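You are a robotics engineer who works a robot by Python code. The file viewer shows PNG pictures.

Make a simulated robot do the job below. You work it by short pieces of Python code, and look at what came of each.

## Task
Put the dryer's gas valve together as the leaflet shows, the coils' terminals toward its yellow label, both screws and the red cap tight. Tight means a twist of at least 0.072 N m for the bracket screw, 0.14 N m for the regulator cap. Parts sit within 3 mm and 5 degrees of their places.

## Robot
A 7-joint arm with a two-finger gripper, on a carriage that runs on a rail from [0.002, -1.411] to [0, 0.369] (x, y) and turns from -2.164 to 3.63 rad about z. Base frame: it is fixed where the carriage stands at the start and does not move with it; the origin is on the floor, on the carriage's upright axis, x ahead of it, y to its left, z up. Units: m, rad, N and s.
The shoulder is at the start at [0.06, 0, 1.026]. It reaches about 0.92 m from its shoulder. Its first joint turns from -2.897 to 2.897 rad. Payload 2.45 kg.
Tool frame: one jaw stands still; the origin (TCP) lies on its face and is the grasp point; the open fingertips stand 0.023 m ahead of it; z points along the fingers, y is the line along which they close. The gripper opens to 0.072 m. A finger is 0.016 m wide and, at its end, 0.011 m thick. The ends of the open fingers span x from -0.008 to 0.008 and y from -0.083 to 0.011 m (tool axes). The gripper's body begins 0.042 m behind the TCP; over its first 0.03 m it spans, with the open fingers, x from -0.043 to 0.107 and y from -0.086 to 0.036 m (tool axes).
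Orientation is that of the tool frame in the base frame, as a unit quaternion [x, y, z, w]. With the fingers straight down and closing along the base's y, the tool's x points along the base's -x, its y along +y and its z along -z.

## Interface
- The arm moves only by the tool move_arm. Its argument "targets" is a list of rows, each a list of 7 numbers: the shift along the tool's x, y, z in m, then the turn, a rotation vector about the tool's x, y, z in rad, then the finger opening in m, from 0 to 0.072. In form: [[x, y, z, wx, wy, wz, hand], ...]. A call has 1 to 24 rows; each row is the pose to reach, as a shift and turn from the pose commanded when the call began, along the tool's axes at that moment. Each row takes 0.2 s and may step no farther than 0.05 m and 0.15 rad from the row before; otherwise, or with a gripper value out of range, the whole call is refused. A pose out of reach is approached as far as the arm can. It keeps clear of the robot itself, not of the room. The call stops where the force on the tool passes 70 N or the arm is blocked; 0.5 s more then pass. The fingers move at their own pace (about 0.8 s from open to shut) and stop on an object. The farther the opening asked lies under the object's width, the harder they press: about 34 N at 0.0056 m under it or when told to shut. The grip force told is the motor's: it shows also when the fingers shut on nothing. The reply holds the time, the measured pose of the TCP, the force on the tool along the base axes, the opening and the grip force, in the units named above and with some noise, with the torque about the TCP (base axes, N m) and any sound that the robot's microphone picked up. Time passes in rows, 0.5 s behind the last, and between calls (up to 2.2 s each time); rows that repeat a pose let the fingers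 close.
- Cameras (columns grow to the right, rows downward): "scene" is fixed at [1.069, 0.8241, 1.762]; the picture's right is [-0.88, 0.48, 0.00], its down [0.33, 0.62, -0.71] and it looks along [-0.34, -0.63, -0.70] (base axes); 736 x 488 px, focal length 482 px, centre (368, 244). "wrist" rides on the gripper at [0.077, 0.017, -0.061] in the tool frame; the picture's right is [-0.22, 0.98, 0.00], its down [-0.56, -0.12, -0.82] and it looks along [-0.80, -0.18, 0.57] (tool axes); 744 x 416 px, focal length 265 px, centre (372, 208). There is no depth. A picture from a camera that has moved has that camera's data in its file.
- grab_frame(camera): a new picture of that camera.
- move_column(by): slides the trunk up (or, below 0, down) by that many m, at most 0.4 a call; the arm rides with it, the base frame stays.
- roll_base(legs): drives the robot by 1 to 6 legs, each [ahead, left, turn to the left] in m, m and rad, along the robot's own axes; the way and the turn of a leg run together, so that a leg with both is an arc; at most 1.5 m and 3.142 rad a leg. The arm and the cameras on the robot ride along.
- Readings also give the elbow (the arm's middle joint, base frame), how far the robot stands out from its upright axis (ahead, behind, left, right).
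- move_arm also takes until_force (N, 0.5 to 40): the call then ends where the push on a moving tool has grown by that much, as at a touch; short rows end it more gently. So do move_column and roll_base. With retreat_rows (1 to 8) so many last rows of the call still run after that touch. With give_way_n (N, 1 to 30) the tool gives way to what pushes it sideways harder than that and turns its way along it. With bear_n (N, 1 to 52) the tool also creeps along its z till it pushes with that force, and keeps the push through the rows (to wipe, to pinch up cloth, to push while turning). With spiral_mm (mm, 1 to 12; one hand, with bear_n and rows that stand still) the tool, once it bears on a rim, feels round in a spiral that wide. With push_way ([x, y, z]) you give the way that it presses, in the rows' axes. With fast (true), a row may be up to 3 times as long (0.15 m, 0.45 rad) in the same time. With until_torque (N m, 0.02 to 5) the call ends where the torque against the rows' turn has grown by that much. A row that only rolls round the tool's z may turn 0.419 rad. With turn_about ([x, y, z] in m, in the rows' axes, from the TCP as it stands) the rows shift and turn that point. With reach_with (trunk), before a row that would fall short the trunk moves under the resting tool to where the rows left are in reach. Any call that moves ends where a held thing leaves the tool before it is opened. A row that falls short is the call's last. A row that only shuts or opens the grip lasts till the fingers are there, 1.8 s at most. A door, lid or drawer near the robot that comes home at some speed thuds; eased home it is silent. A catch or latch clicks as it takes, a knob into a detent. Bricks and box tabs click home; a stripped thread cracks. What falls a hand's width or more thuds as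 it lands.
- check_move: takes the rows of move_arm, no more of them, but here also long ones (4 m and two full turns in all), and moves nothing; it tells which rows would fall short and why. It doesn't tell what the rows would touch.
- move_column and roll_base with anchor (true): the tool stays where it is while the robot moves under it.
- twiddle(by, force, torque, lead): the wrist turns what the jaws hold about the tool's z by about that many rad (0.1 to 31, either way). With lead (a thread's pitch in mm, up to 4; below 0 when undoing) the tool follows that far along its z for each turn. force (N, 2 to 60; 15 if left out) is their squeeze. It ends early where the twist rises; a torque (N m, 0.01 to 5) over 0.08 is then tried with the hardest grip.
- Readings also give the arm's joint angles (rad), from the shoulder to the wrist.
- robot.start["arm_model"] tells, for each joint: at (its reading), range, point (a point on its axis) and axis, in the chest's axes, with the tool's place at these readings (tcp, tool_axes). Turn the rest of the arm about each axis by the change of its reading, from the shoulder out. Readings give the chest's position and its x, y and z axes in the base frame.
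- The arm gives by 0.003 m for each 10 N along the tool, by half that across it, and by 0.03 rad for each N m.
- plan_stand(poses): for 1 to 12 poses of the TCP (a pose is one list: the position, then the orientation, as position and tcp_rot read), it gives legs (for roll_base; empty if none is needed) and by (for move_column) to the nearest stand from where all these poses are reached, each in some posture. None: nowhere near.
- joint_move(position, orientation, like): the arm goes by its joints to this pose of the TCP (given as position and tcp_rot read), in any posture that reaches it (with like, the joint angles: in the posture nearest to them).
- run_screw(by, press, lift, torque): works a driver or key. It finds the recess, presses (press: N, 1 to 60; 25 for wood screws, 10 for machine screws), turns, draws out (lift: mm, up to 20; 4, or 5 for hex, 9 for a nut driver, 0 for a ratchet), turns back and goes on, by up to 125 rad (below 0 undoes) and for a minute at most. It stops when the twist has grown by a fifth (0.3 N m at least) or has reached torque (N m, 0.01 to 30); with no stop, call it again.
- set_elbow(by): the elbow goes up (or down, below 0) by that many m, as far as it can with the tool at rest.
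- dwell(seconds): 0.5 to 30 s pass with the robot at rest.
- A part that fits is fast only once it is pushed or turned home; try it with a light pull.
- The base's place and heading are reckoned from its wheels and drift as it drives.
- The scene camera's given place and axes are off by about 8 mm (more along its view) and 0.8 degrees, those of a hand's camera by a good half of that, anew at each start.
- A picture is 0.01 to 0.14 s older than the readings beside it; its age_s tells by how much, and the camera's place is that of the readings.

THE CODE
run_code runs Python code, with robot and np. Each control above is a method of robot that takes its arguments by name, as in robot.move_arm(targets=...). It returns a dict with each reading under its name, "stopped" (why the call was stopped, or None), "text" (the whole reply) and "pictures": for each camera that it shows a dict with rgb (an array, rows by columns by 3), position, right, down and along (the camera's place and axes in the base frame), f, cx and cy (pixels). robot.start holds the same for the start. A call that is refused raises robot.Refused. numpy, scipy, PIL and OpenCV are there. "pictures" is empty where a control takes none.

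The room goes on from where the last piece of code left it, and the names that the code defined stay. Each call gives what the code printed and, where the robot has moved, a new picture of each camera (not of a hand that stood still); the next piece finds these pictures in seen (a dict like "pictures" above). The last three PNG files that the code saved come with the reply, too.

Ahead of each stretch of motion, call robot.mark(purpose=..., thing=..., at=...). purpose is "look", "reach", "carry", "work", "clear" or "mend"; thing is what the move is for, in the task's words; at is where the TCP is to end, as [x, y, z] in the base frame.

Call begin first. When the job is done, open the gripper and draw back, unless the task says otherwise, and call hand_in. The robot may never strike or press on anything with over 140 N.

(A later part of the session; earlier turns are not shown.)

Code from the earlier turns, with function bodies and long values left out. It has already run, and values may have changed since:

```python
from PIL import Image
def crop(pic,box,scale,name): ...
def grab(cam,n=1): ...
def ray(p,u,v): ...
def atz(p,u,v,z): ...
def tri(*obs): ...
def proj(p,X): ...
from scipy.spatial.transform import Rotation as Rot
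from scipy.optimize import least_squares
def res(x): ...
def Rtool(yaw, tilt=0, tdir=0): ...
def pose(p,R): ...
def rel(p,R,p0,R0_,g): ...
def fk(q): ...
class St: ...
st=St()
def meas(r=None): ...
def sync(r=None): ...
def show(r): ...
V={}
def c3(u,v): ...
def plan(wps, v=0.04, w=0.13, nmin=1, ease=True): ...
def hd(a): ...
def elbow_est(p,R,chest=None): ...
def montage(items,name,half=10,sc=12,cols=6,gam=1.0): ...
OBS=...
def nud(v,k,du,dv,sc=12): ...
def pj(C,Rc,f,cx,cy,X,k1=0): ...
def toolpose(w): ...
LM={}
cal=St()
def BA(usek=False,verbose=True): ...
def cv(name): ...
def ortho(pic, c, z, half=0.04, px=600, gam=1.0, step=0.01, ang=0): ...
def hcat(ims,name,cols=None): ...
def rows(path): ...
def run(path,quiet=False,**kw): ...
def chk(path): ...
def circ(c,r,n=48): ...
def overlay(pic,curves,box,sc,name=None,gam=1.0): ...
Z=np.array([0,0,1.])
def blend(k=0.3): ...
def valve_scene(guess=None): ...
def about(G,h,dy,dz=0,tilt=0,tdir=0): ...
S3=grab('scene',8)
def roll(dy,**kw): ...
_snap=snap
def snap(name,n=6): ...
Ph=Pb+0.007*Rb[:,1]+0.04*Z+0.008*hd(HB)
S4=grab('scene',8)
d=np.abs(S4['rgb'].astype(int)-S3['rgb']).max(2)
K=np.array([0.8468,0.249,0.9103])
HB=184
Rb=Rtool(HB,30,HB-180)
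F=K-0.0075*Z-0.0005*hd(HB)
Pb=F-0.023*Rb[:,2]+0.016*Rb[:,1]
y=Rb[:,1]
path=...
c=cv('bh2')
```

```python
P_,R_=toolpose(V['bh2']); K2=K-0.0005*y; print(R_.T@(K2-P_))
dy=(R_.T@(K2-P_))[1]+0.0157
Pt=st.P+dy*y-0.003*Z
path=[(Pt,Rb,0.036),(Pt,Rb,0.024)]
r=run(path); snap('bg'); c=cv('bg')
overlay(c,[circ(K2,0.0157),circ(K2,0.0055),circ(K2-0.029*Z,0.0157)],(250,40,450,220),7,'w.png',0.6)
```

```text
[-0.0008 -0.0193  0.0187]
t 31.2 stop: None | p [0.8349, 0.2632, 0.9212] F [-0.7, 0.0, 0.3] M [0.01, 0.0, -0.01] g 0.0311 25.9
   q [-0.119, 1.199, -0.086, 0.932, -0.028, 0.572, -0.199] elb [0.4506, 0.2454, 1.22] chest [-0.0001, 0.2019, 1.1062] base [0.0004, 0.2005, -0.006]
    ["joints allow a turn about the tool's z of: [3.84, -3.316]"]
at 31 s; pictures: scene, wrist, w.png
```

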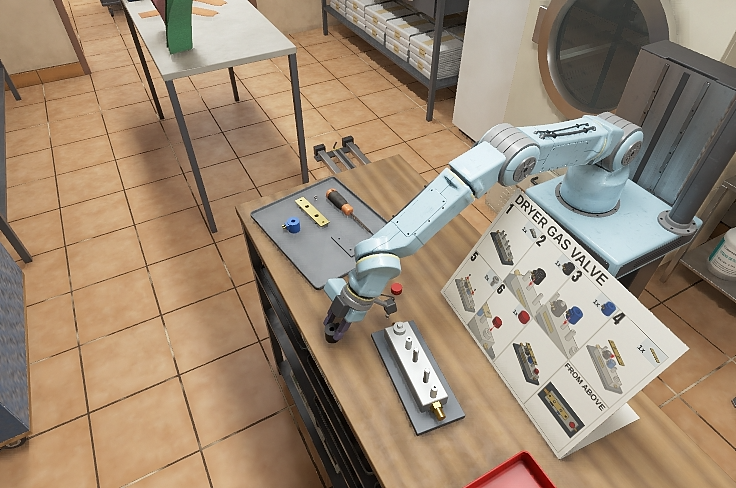

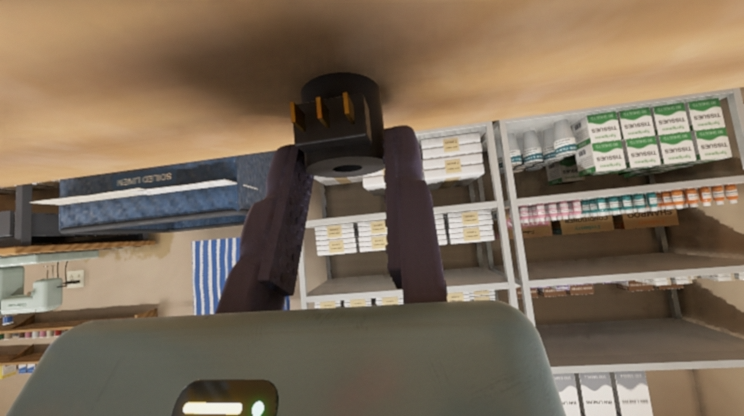

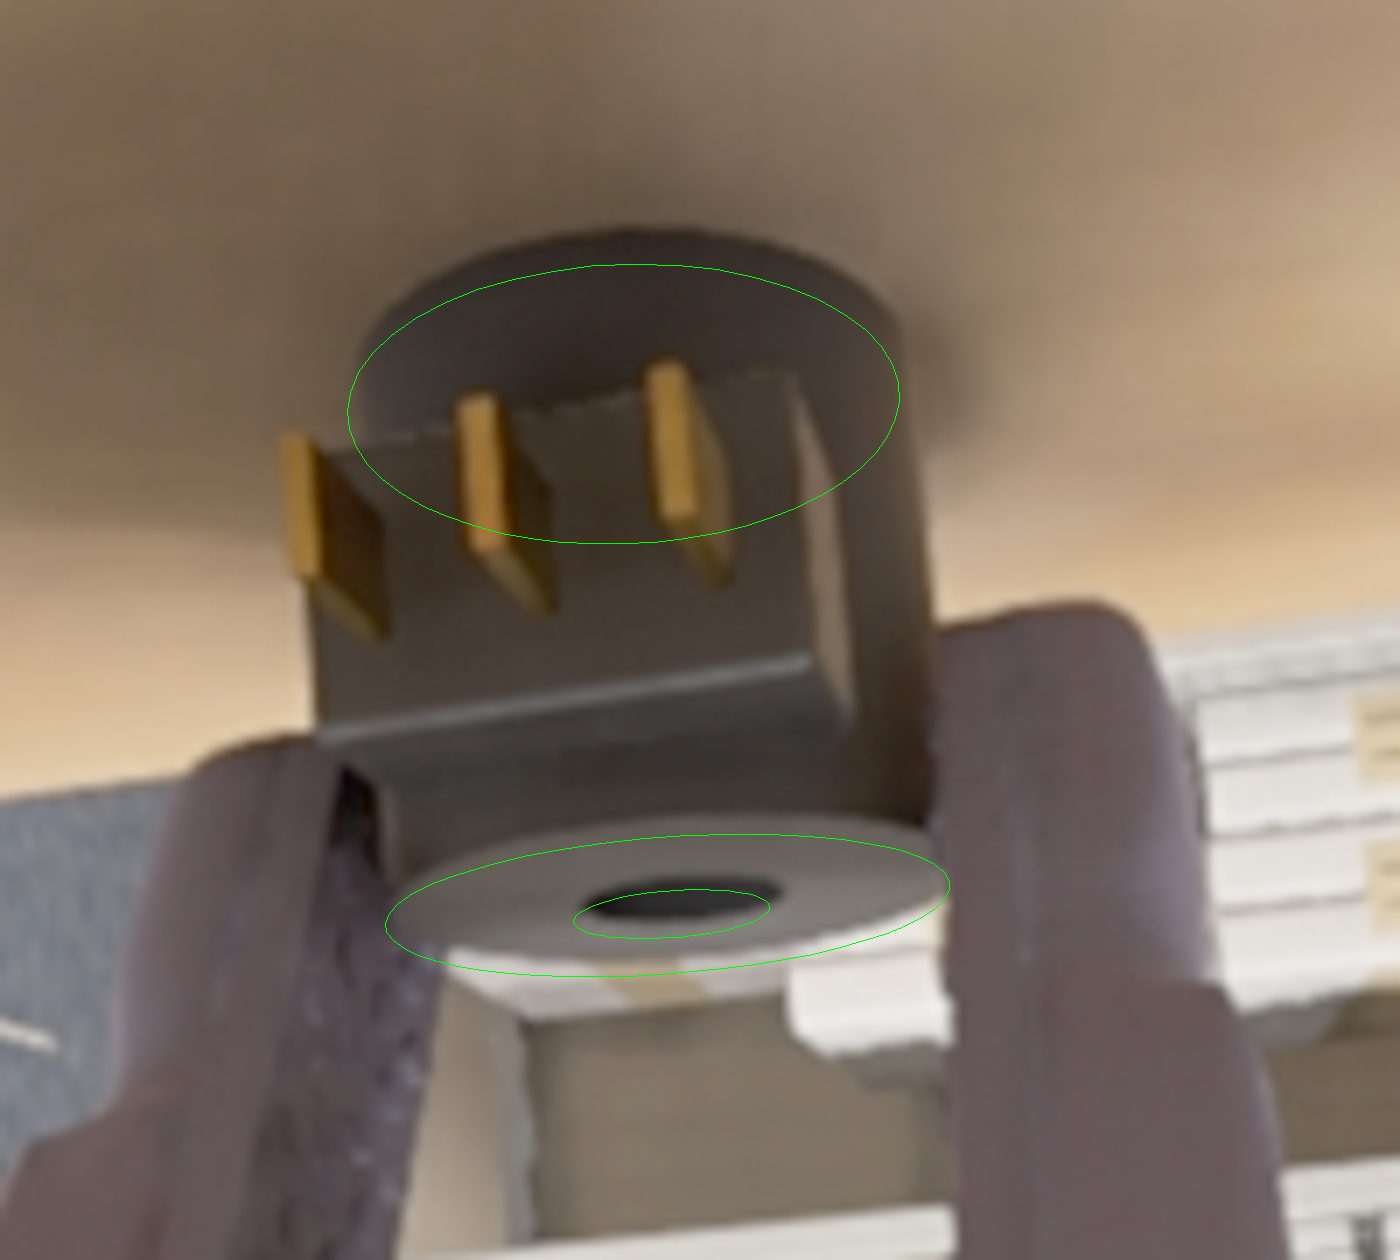

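```python
Ktool=Rb.T@(K2-st.P); print(Ktool)
Ktool=np.array([-0.0022,-0.0156,0.0163])
Rp=Rtool(175.6,30,-4.4)
Ptop=LM['np2']+(0.010+0.030)*Z
Pp=Ptop-Rp@Ktool
robot.mark(purpose='carry',thing='black coil',at=[float(x) for x in Pp-0.04*Z])
path=plan([(st.P+[-0.004,0.002,0.045],Rb),((0.80,0.34,1.025),Rtool(181,30,1)),(Pp,Rp)],v=0.035)
print(len(path),chk(path)); r=run(path); blend(); snap('bp'); S5=grab('scene',6)
crop(V['bp'],(150,0,550,220),3.8,'w.png'); crop(S5,(380,300,480,400),10,'s.png')
```

```text
[-0.003  -0.0162  0.016 ]
10 every row is in reach
t 33.7 stop: None | p [0.7371, 0.4672, 1.0185] F [0.0, -0.5, -0.8] M [0.0, 0.03, 0.0] g 0.0305 33.2
   q [-0.625, 0.976, -0.384, 1.178, -0.079, 0.661, 0.318] elb [0.3546, 0.3979, 1.3028] chest [0.0001, 0.2018, 1.1062] base [0.0004, 0.2005, -0.006]
    ["joints allow a turn about the tool's z of: [3.491, -3.84]"]
at 34 s; pictures: scene, wrist, w.png, s.png
```

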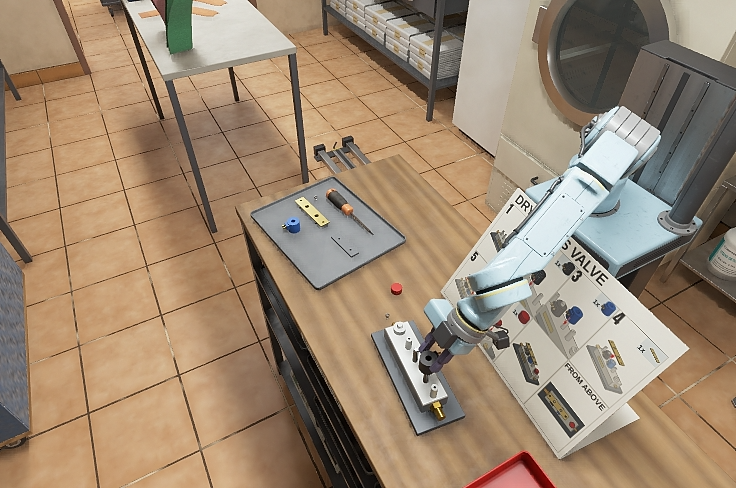

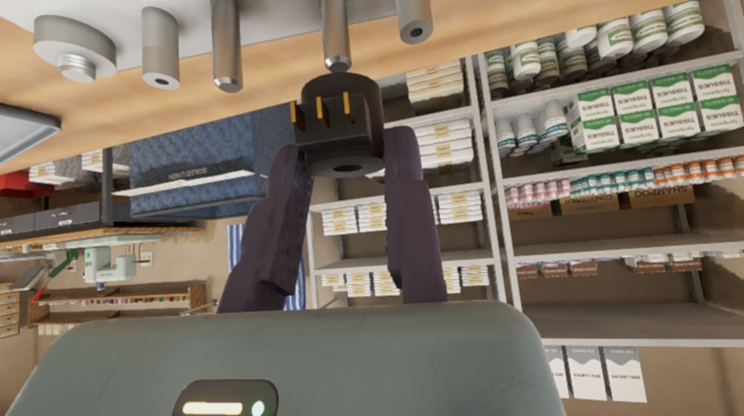

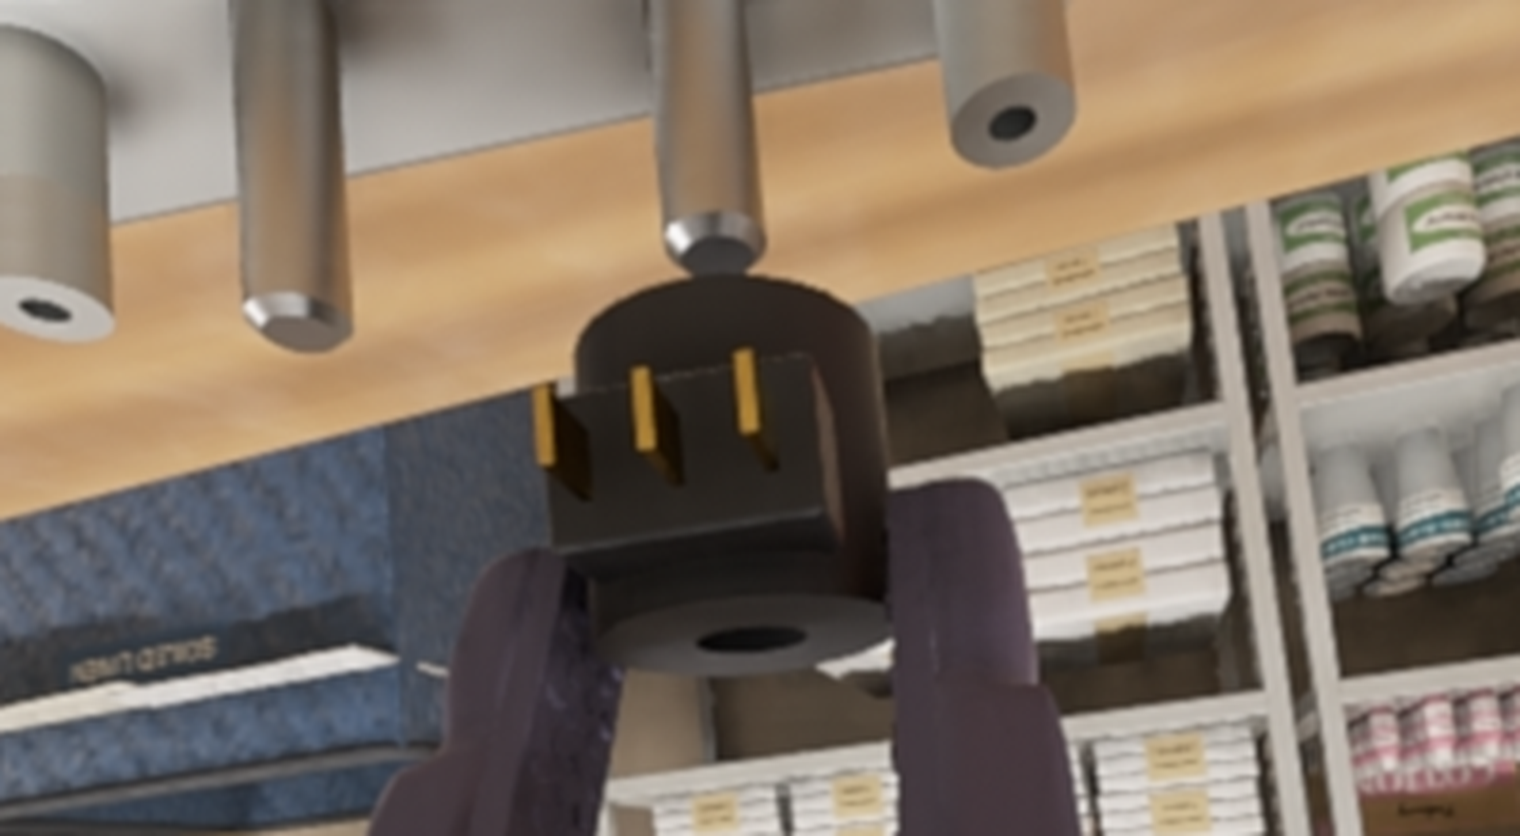

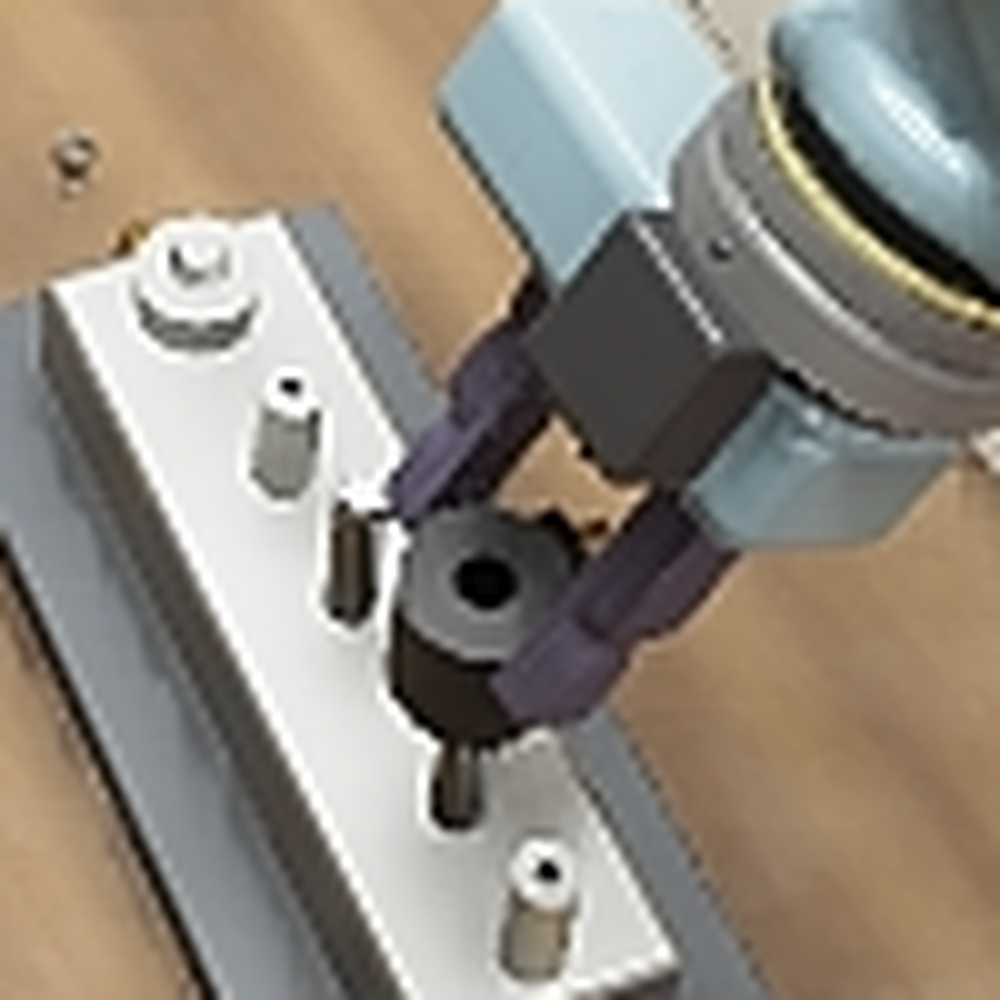

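```python
OBS['bp']={k:(150+u/3.8,v/3.8) for k,(u,v) in dict(n1=(44,310),n2=(1012,122),np1=(300,335),np2=(717,257),kh=(752,638)).items()}
OBS['S']['kh']=(380+486/10,300+583/10)
BA(verbose=False); print({k:LM[k] for k in ('n1','np1','np2','n2','kh')}, cal.vp['bp'][0],st.P)
c=cv('bp'); T=lambda u,v:np.array([150+u/3.8,v/3.8])
def fitterm(c,Kc,tops,bots,blk,x0,ys=(-1,0,1)):
    def res(x):
        h,rt,sp,z1,z2,rb,wb,zb=x; t=hd(h); s=hd(h-90); o=[]
        for y_,uv in zip(ys,tops): o+=list(proj(c,Kc+rt*t+y_*sp*s-z1*Z)-uv)
        for y_,uv in zip(ys,bots): o+=list(proj(c,Kc+rt*t+y_*sp*s-z2*Z)-uv)
        for y_,uv in zip((-1,1),blk): o+=list(proj(c,Kc+rb*t+y_*wb*s-zb*Z)-uv)
        return np.r_[o,(rt-0.031)/0.002,(rb-0.0225)/0.002]
    s=least_squares(res,x0,x_scale=[1]+[0.001]*7); return s.x,s.fun
print(fitterm(c,LM['kh'],[T(547,464),T(646,449),T(749,433)],[T(543,386),T(641,368),T(743,349)],[T(551,554),T(823,510)],[172,0.031,0.0075,0.012,0.018,0.0225,0.011,0.004]))
e=LM['n2']-LM['n1']; A1=np.degrees(np.arctan2(e[1],e[0])); print(A1)
Kh=LM['kh']
overlay(c,[circ(Kh,0.0158),circ(Kh,0.0055),circ(Kh-0.03*Z,0.0158),circ(LM['np2'],0.0037),circ(LM['n2'],0.006)],(250,0,450,200),7,'w.png',0.6)
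```

```text
cost 16.69581704531219 97 cw [-0.0051  0.0004  0.01   -0.0067  0.0018 -0.0068] sd [0.0003 0.0004 0.0007 0.0021 0.0017 0.0017] C [ 0.0702  0.0104 -0.0559] 
cs [-0.0042 -0.0046  0.0132 -0.0006  0.0022 -0.0016] ex [ 0.0009 -0.0081 -0.     -0.     -0.0786 -0.    ] 
dg [[ 0.0002  0.0022  0.0004]
 [ 0.0004 -0.0001  0.0006]
 [-0.     -0.      0.    ]]
{'n1': array([0.7343, 0.3727, 0.9563]), 'np1': array([0.7388, 0.404 , 0.9648]), 'np2': array([0.7453, 0.4517, 0.9645]), 'n2': array([0.7489, 0.4835, 0.9564]), 'kh': array([0.7463, 0.4513, 1.0057])} [0.7372 0.4676 1.0183] [0.7365 0.4676 1.0177]
(array([172.8442,   0.0306,   0.0078,   0.0072,   0.0135,   0.0224,
         0.0115,   0.0036]), array([ 0.2004,  0.2825,  0.3429, -0.0654,  0.1716, -0.2713, -0.3427,
       -0.2091, -0.1627, -0.0241, -0.3086,  0.2966, -0.0654, -0.3586,
        0.0424,  0.3473, -0.1976, -0.0363]))
82.47720422890681
at 34 s; pictures: w.png
```

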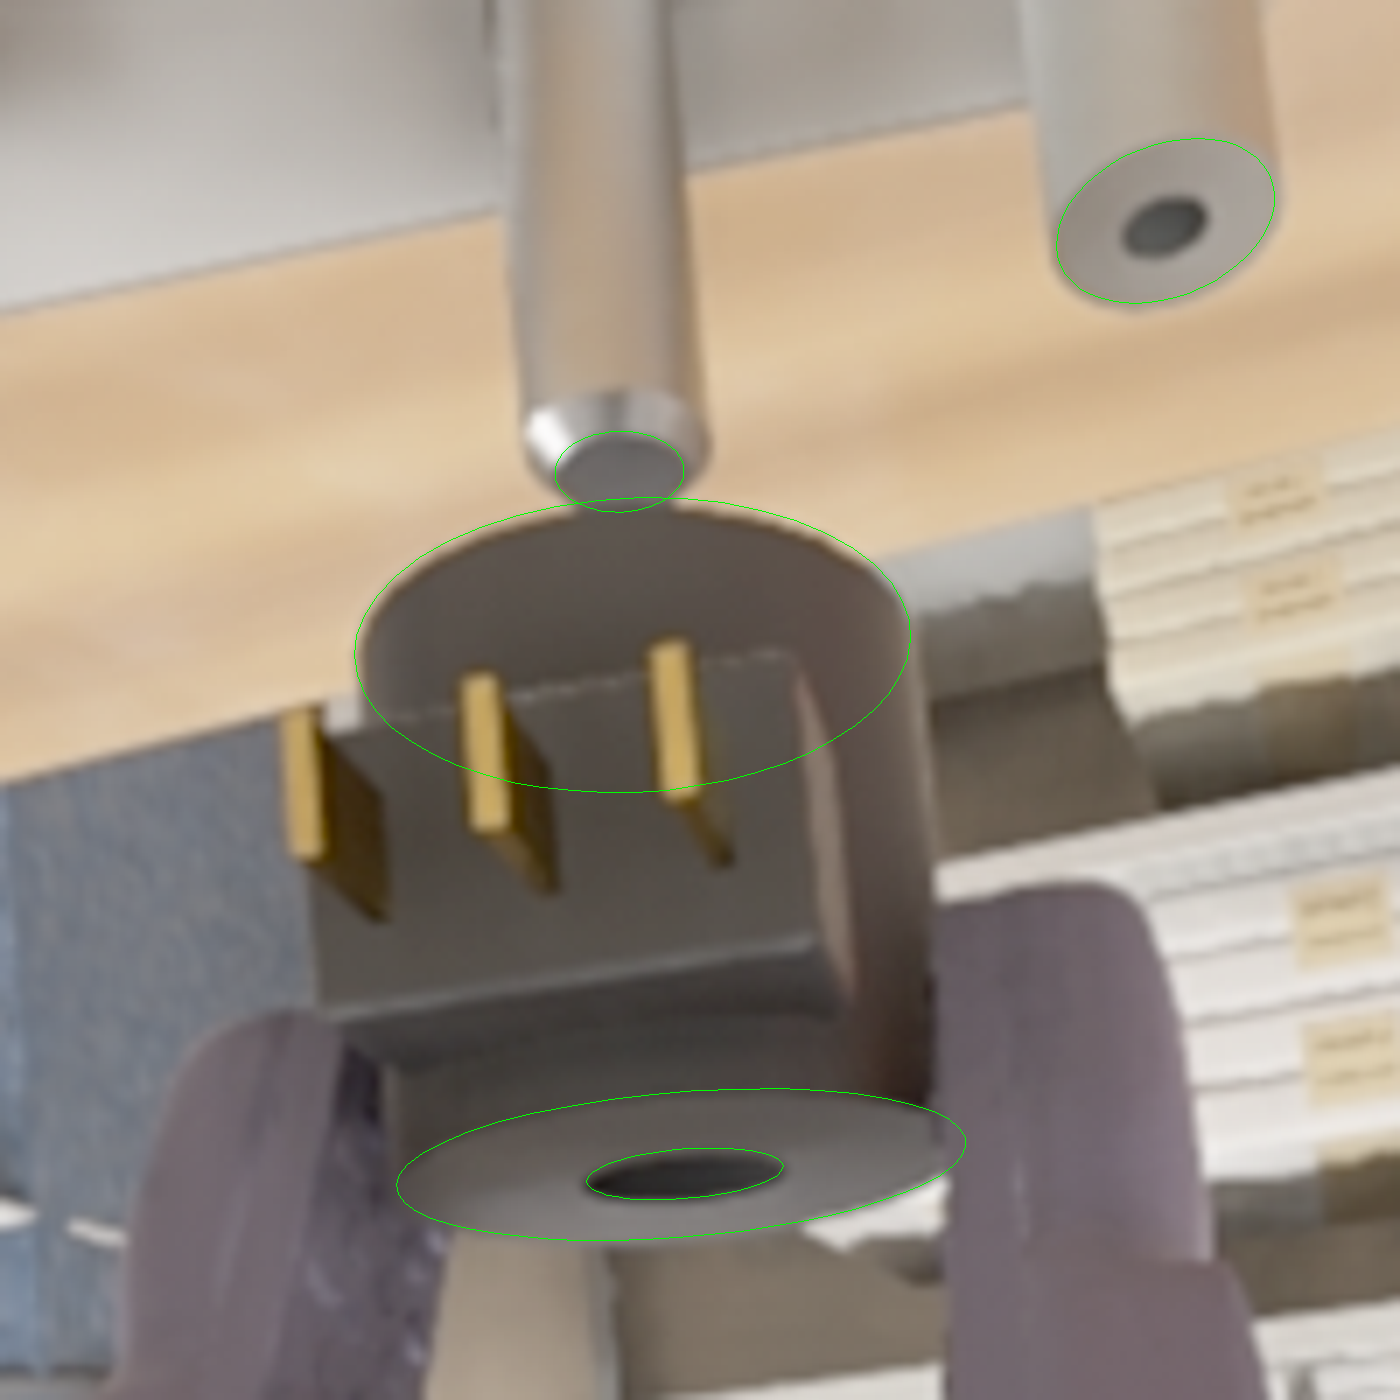

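```python
P1=st.P+np.array([-0.0011,0.0004,0]); R1=Rot.from_rotvec(Z*np.radians(-0.3)).as_matrix()@st.R
robot.mark(purpose='carry',thing='black coil',at=[float(x) for x in P1-0.0495*Z])
path=[(P1-d*Z,R1,0.024) for d in (0.005,0.009,0.012,0.015,0.020,0.025,0.030,0.035,0.038,0.040,0.042,0.044,0.046,0.048,0.050)]
r=run(path,until_force=3.5); print(P1-meas()[0]); snap('bp2'); S5=grab('scene',6)
crop(V['bp2'],(150,0,550,260),3.8,'w.png'); crop(S5,(380,310,480,410),10,'s.png')
```

```text
resync; off by [0.0005 0.0002 0.0112]
t 36.5 stop: stopped in row 12: the force on the tool changed by as much as was asked; the commanded pose now lies on the row's line, as far along as the tool got | p [0.7359, 0.4682, 0.9789] F [0.2, -0.4, -0.3] M [-0.01, 0.01, 0.02] g 0.0305 32.8
   q [-0.627, 1.026, -0.377, 1.203, -0.052, 0.578, 0.354] elb [0.3642, 0.4023, 1.2848] chest [-0.0001, 0.2019, 1.1062] base [0.0004, 0.2005, -0.006]
    ["joints allow a turn about the tool's z of: [3.491, -4.014]", "stopped in row 12: the force on the tool changed by as much as was asked; the commanded pose now lies on the row's line, as far along as the tool got"]
[-0.0005 -0.0002  0.0388]
at 37 s; pictures: scene, wrist, w.png, s.png
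```

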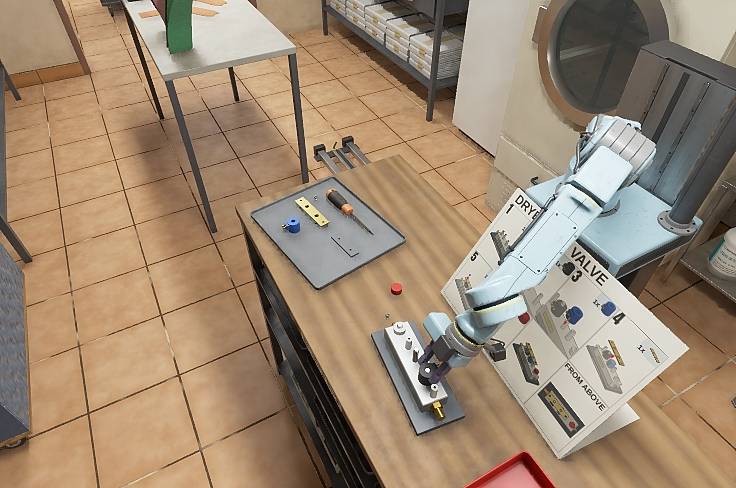

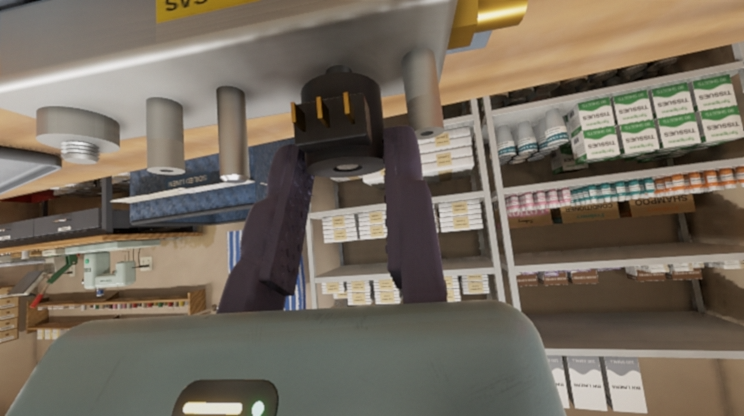

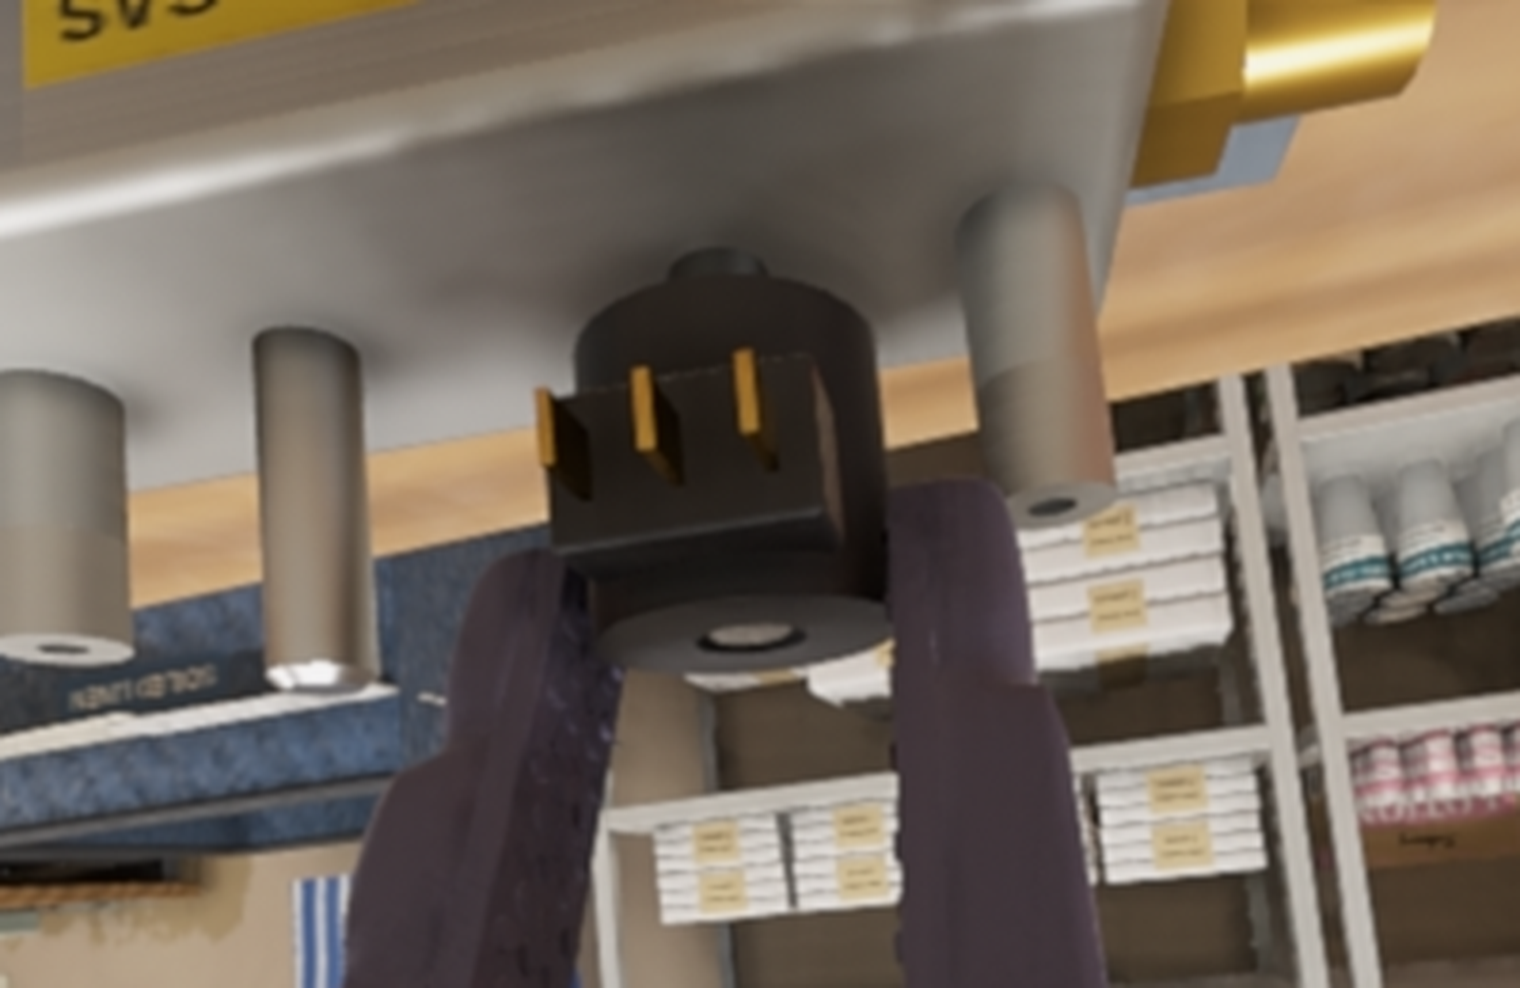

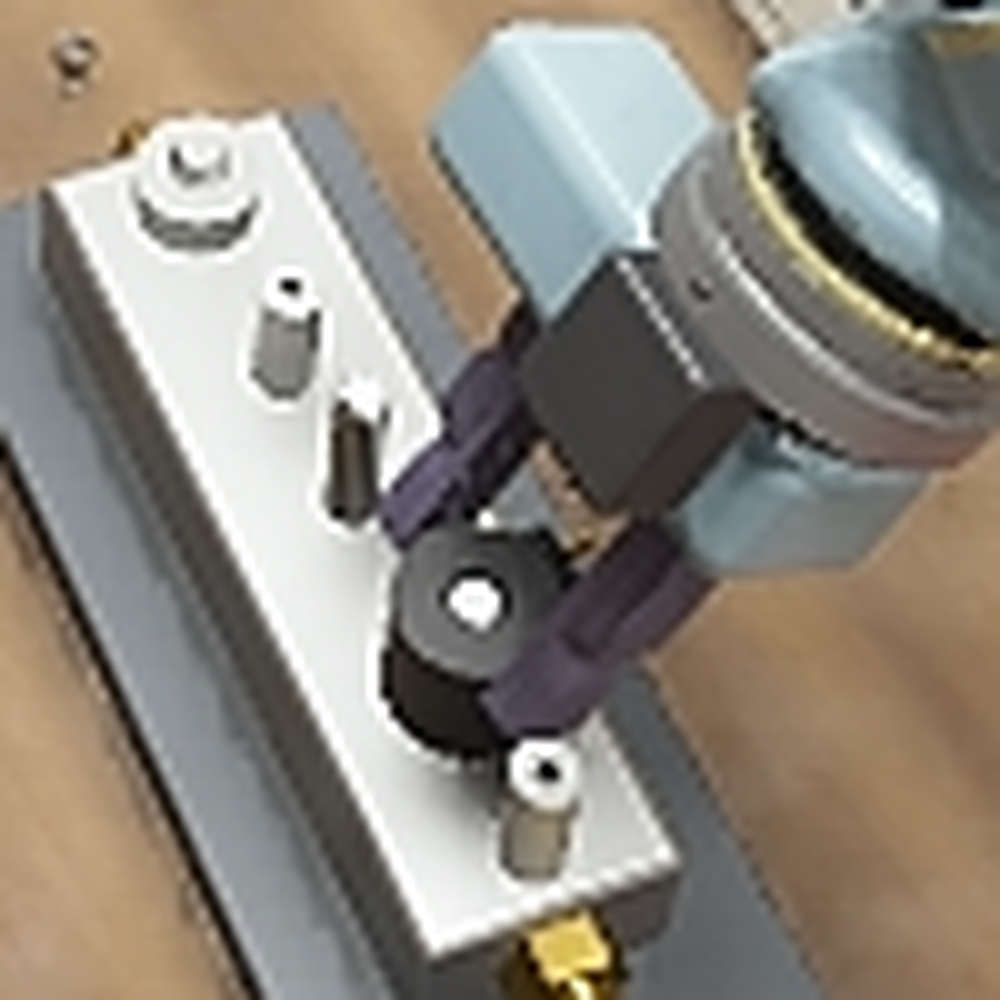

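```python
st.P=np.array([P1[0]+0.0005,P1[1],0.9789])
robot.mark(purpose='clear',thing='black coil',at=[float(x) for x in st.P])
r=run([(st.P,st.R,0.040)]); snap('bp3'); S5=grab('scene',6)
crop((255*(V['bp3']['rgb']/255.)**0.6).astype(np.uint8),(250,20,450,200),7,'w.png'); crop(S5,(380,310,480,410),10,'s.png')
```

```text
t 37.1 stop: None | p [0.7362, 0.4688, 0.9783] F [-1.1, -2.0, 1.4] M [0.0, 0.01, -0.03] g 0.0404 0.2
   q [-0.63, 1.03, -0.384, 1.196, -0.054, 0.586, 0.361] elb [0.368, 0.4068, 1.2869] chest [-0.0002, 0.2018, 1.1062] base [0.0004, 0.2005, -0.006]
    ['mean force: [-1.16, -1.39, 0.46]', "joints allow a turn about the tool's z of: [3.491, -4.014]"]
at 37 s; pictures: scene, wrist, w.png, s.png
```

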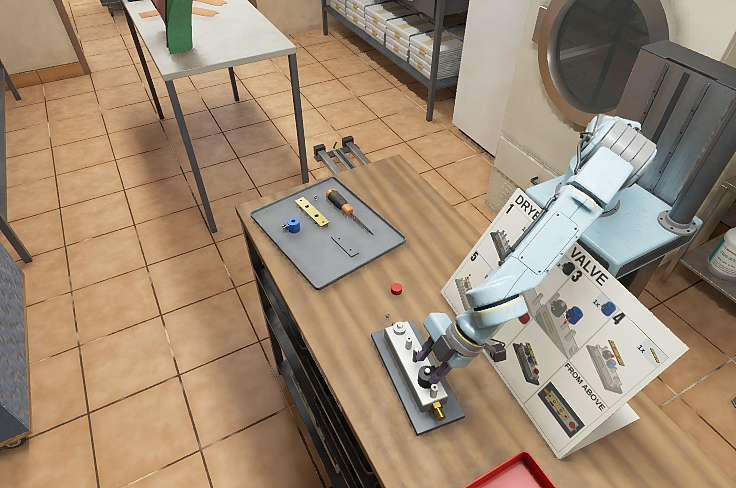

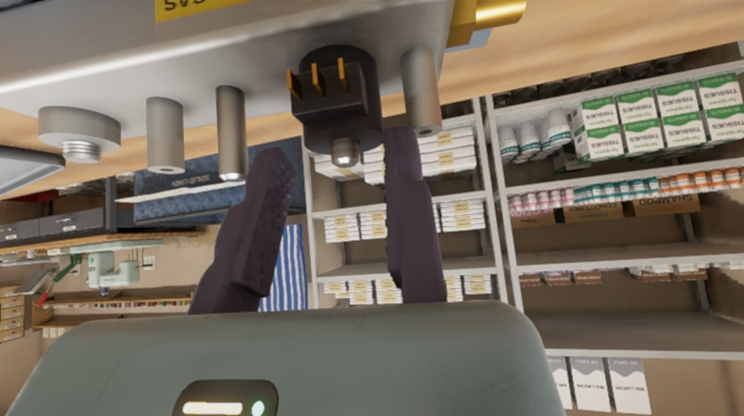

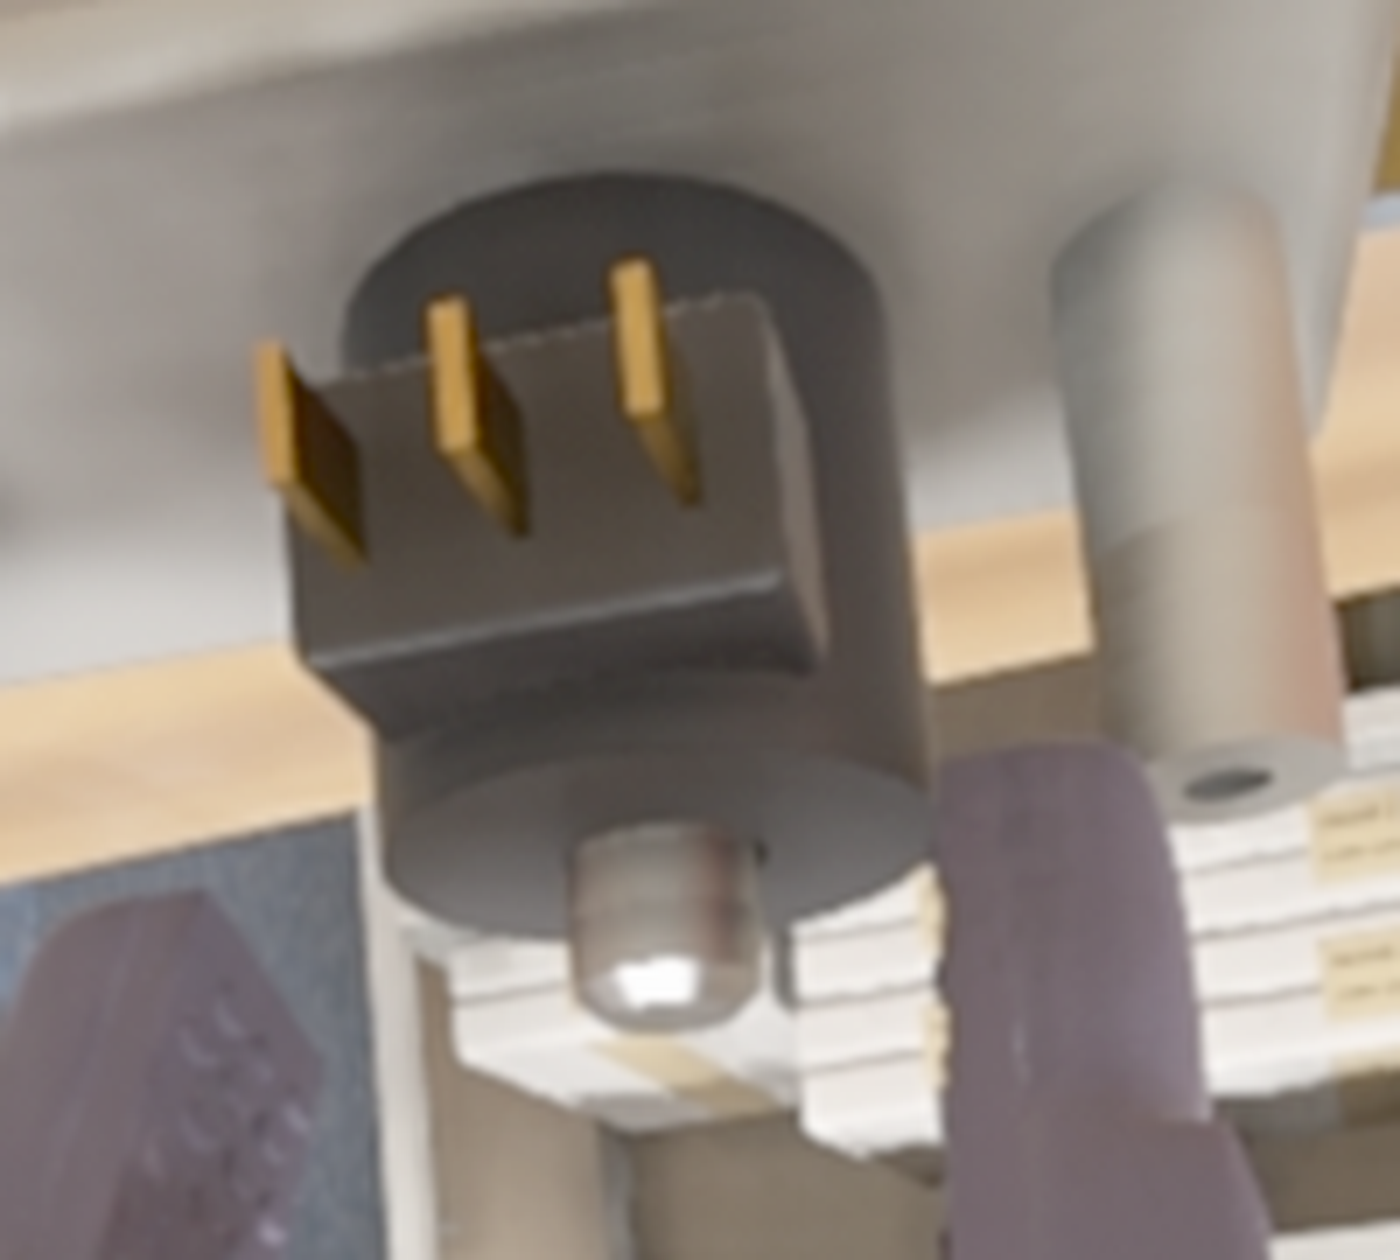

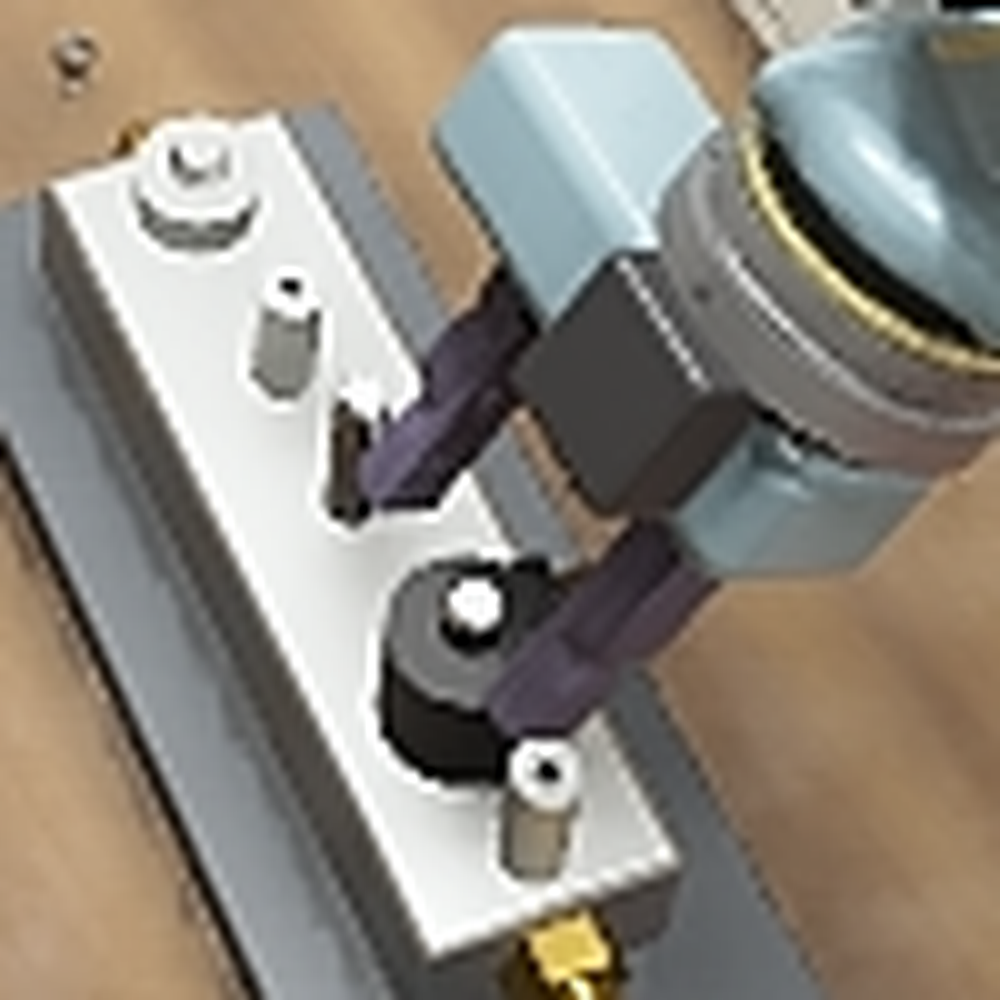

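```python
c=cv('bp3'); T=lambda u,v:np.array([250+u/7,20+v/7])
s2=atz(c,*T(1228,784),0.9564); Kc=atz(c,*T(657,840),0.956); print(s2,Kc,LM['np2'])
# coil centre: on the post, across the view taken from the outline
o,d=ray(c,*T(657,846)); Kc=o+d*((LM['np2']-0.0085*Z-o)@d); print(Kc)
x,f=fitterm(c,Kc,[T(282,489),T(459,455),T(643,418)],[T(268,343),T(446,299),T(630,260)],[T(303,668),T(786,571)],[172,0.031,0.0075,0.007,0.0135,0.0225,0.011,0.004]); print(x,np.abs(f).max())
if abs(x[0]-172.5)<2.5:
    U=LM['blue']; Ru=Rtool(30,9,30); Pu=U-0.009*Z-0.023*Ru[:,2]+0.0157*Ru[:,1]; print(Pu,elbow_est(Pu,Ru,[0,-0.13,1.106]))
    Ph=Pu+0.006*Ru[:,1]+np.array([-0.012,0.33,0.05])
    robot.mark(purpose='clear',thing='black coil',at=[float(x) for x in Ph])
    path=plan([(st.P+np.array([-0.004,0,0.04]),st.R,0.042),((0.735,0.37,1.04),Rtool(115,14,0),0.046),(Ph,Ru,0.046)],w=0.14)
    t=chk(path); print(len(path),t,[elbow_est(p,R)[1][2].round(2) for p,R,g in path])
    if 'every' in t:
        r=run(path); blend(); snap('u0')
        robot.mark(purpose='reach',thing='blue coil',at=[float(x) for x in Pu])
        roll(-0.33); snap('uh'); crop(V['uh'],(0,0,744,416),2,'w.png'); crop(V['u0'],(0,0,744,416),2,'w0.png')
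```

```text
[0.7501 0.4837 0.9564] [0.7427 0.453  0.956 ] [0.7453 0.4517 0.9645]
[0.7452 0.452  0.9554]
[173.0194   0.0296   0.0079   0.0068   0.0136   0.0202   0.0117   0.004 ] 1.1741684914808748
[ 0.7948 -0.1186  0.9287] (np.float64(0.71), array([ 0.4569, -0.1316,  1.1993]), array([ 0.7702, -0.1329,  1.108 ]))
21 every row is in reach [np.float64(1.31), np.float64(1.32), np.float64(1.32), np.float64(1.32), np.float64(1.32), np.float64(1.32), np.float64(1.32), np.float64(1.32), np.float64(1.32), np.float64(1.32), np.float64(1.32), np.float64(1.32), np.float64(1.32), np.float64(1.31), np.float64(1.3), np.float64(1.3), np.float64(1.29), np.float64(1.28), np.float64(1.26), np.float64(1.25), np.float64(1.24)]
t 41.9 stop: None | p [0.786, 0.2069, 0.9776] F [-1.0, -0.6, -0.5] M [0.0, -0.05, -0.05] g 0.0459 0.1
   q [-0.227, 1.229, -0.737, 0.801, 0.429, 1.419, 1.876] elb [0.4462, 0.2634, 1.2175] chest [-0.0001, 0.2019, 1.1062] base [0.0004, 0.2006, -0.006]
    ["joints allow a turn about the tool's z of: [1.222, -5.411]"]
rolled [-0.0003 -0.3281  0.005 ] tcp moved [-0.0019 -0.3302 -0.0006]
t 44.2 stop: None | p [0.784, -0.1238, 0.9777] F [-1.1, 1.1, -0.2] M [0.0, 0.01, -0.02] g 0.0459 0.0
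   q [-0.227, 1.225, -0.735, 0.805, 0.431, 1.415, 1.874] elb [0.4479, -0.0671, 1.2161] chest [-0.0006, -0.1285, 1.1064] base [0.0001, -0.1275, -0.001]
at 44 s; pictures: scene, wrist, w.png, w0.png
```

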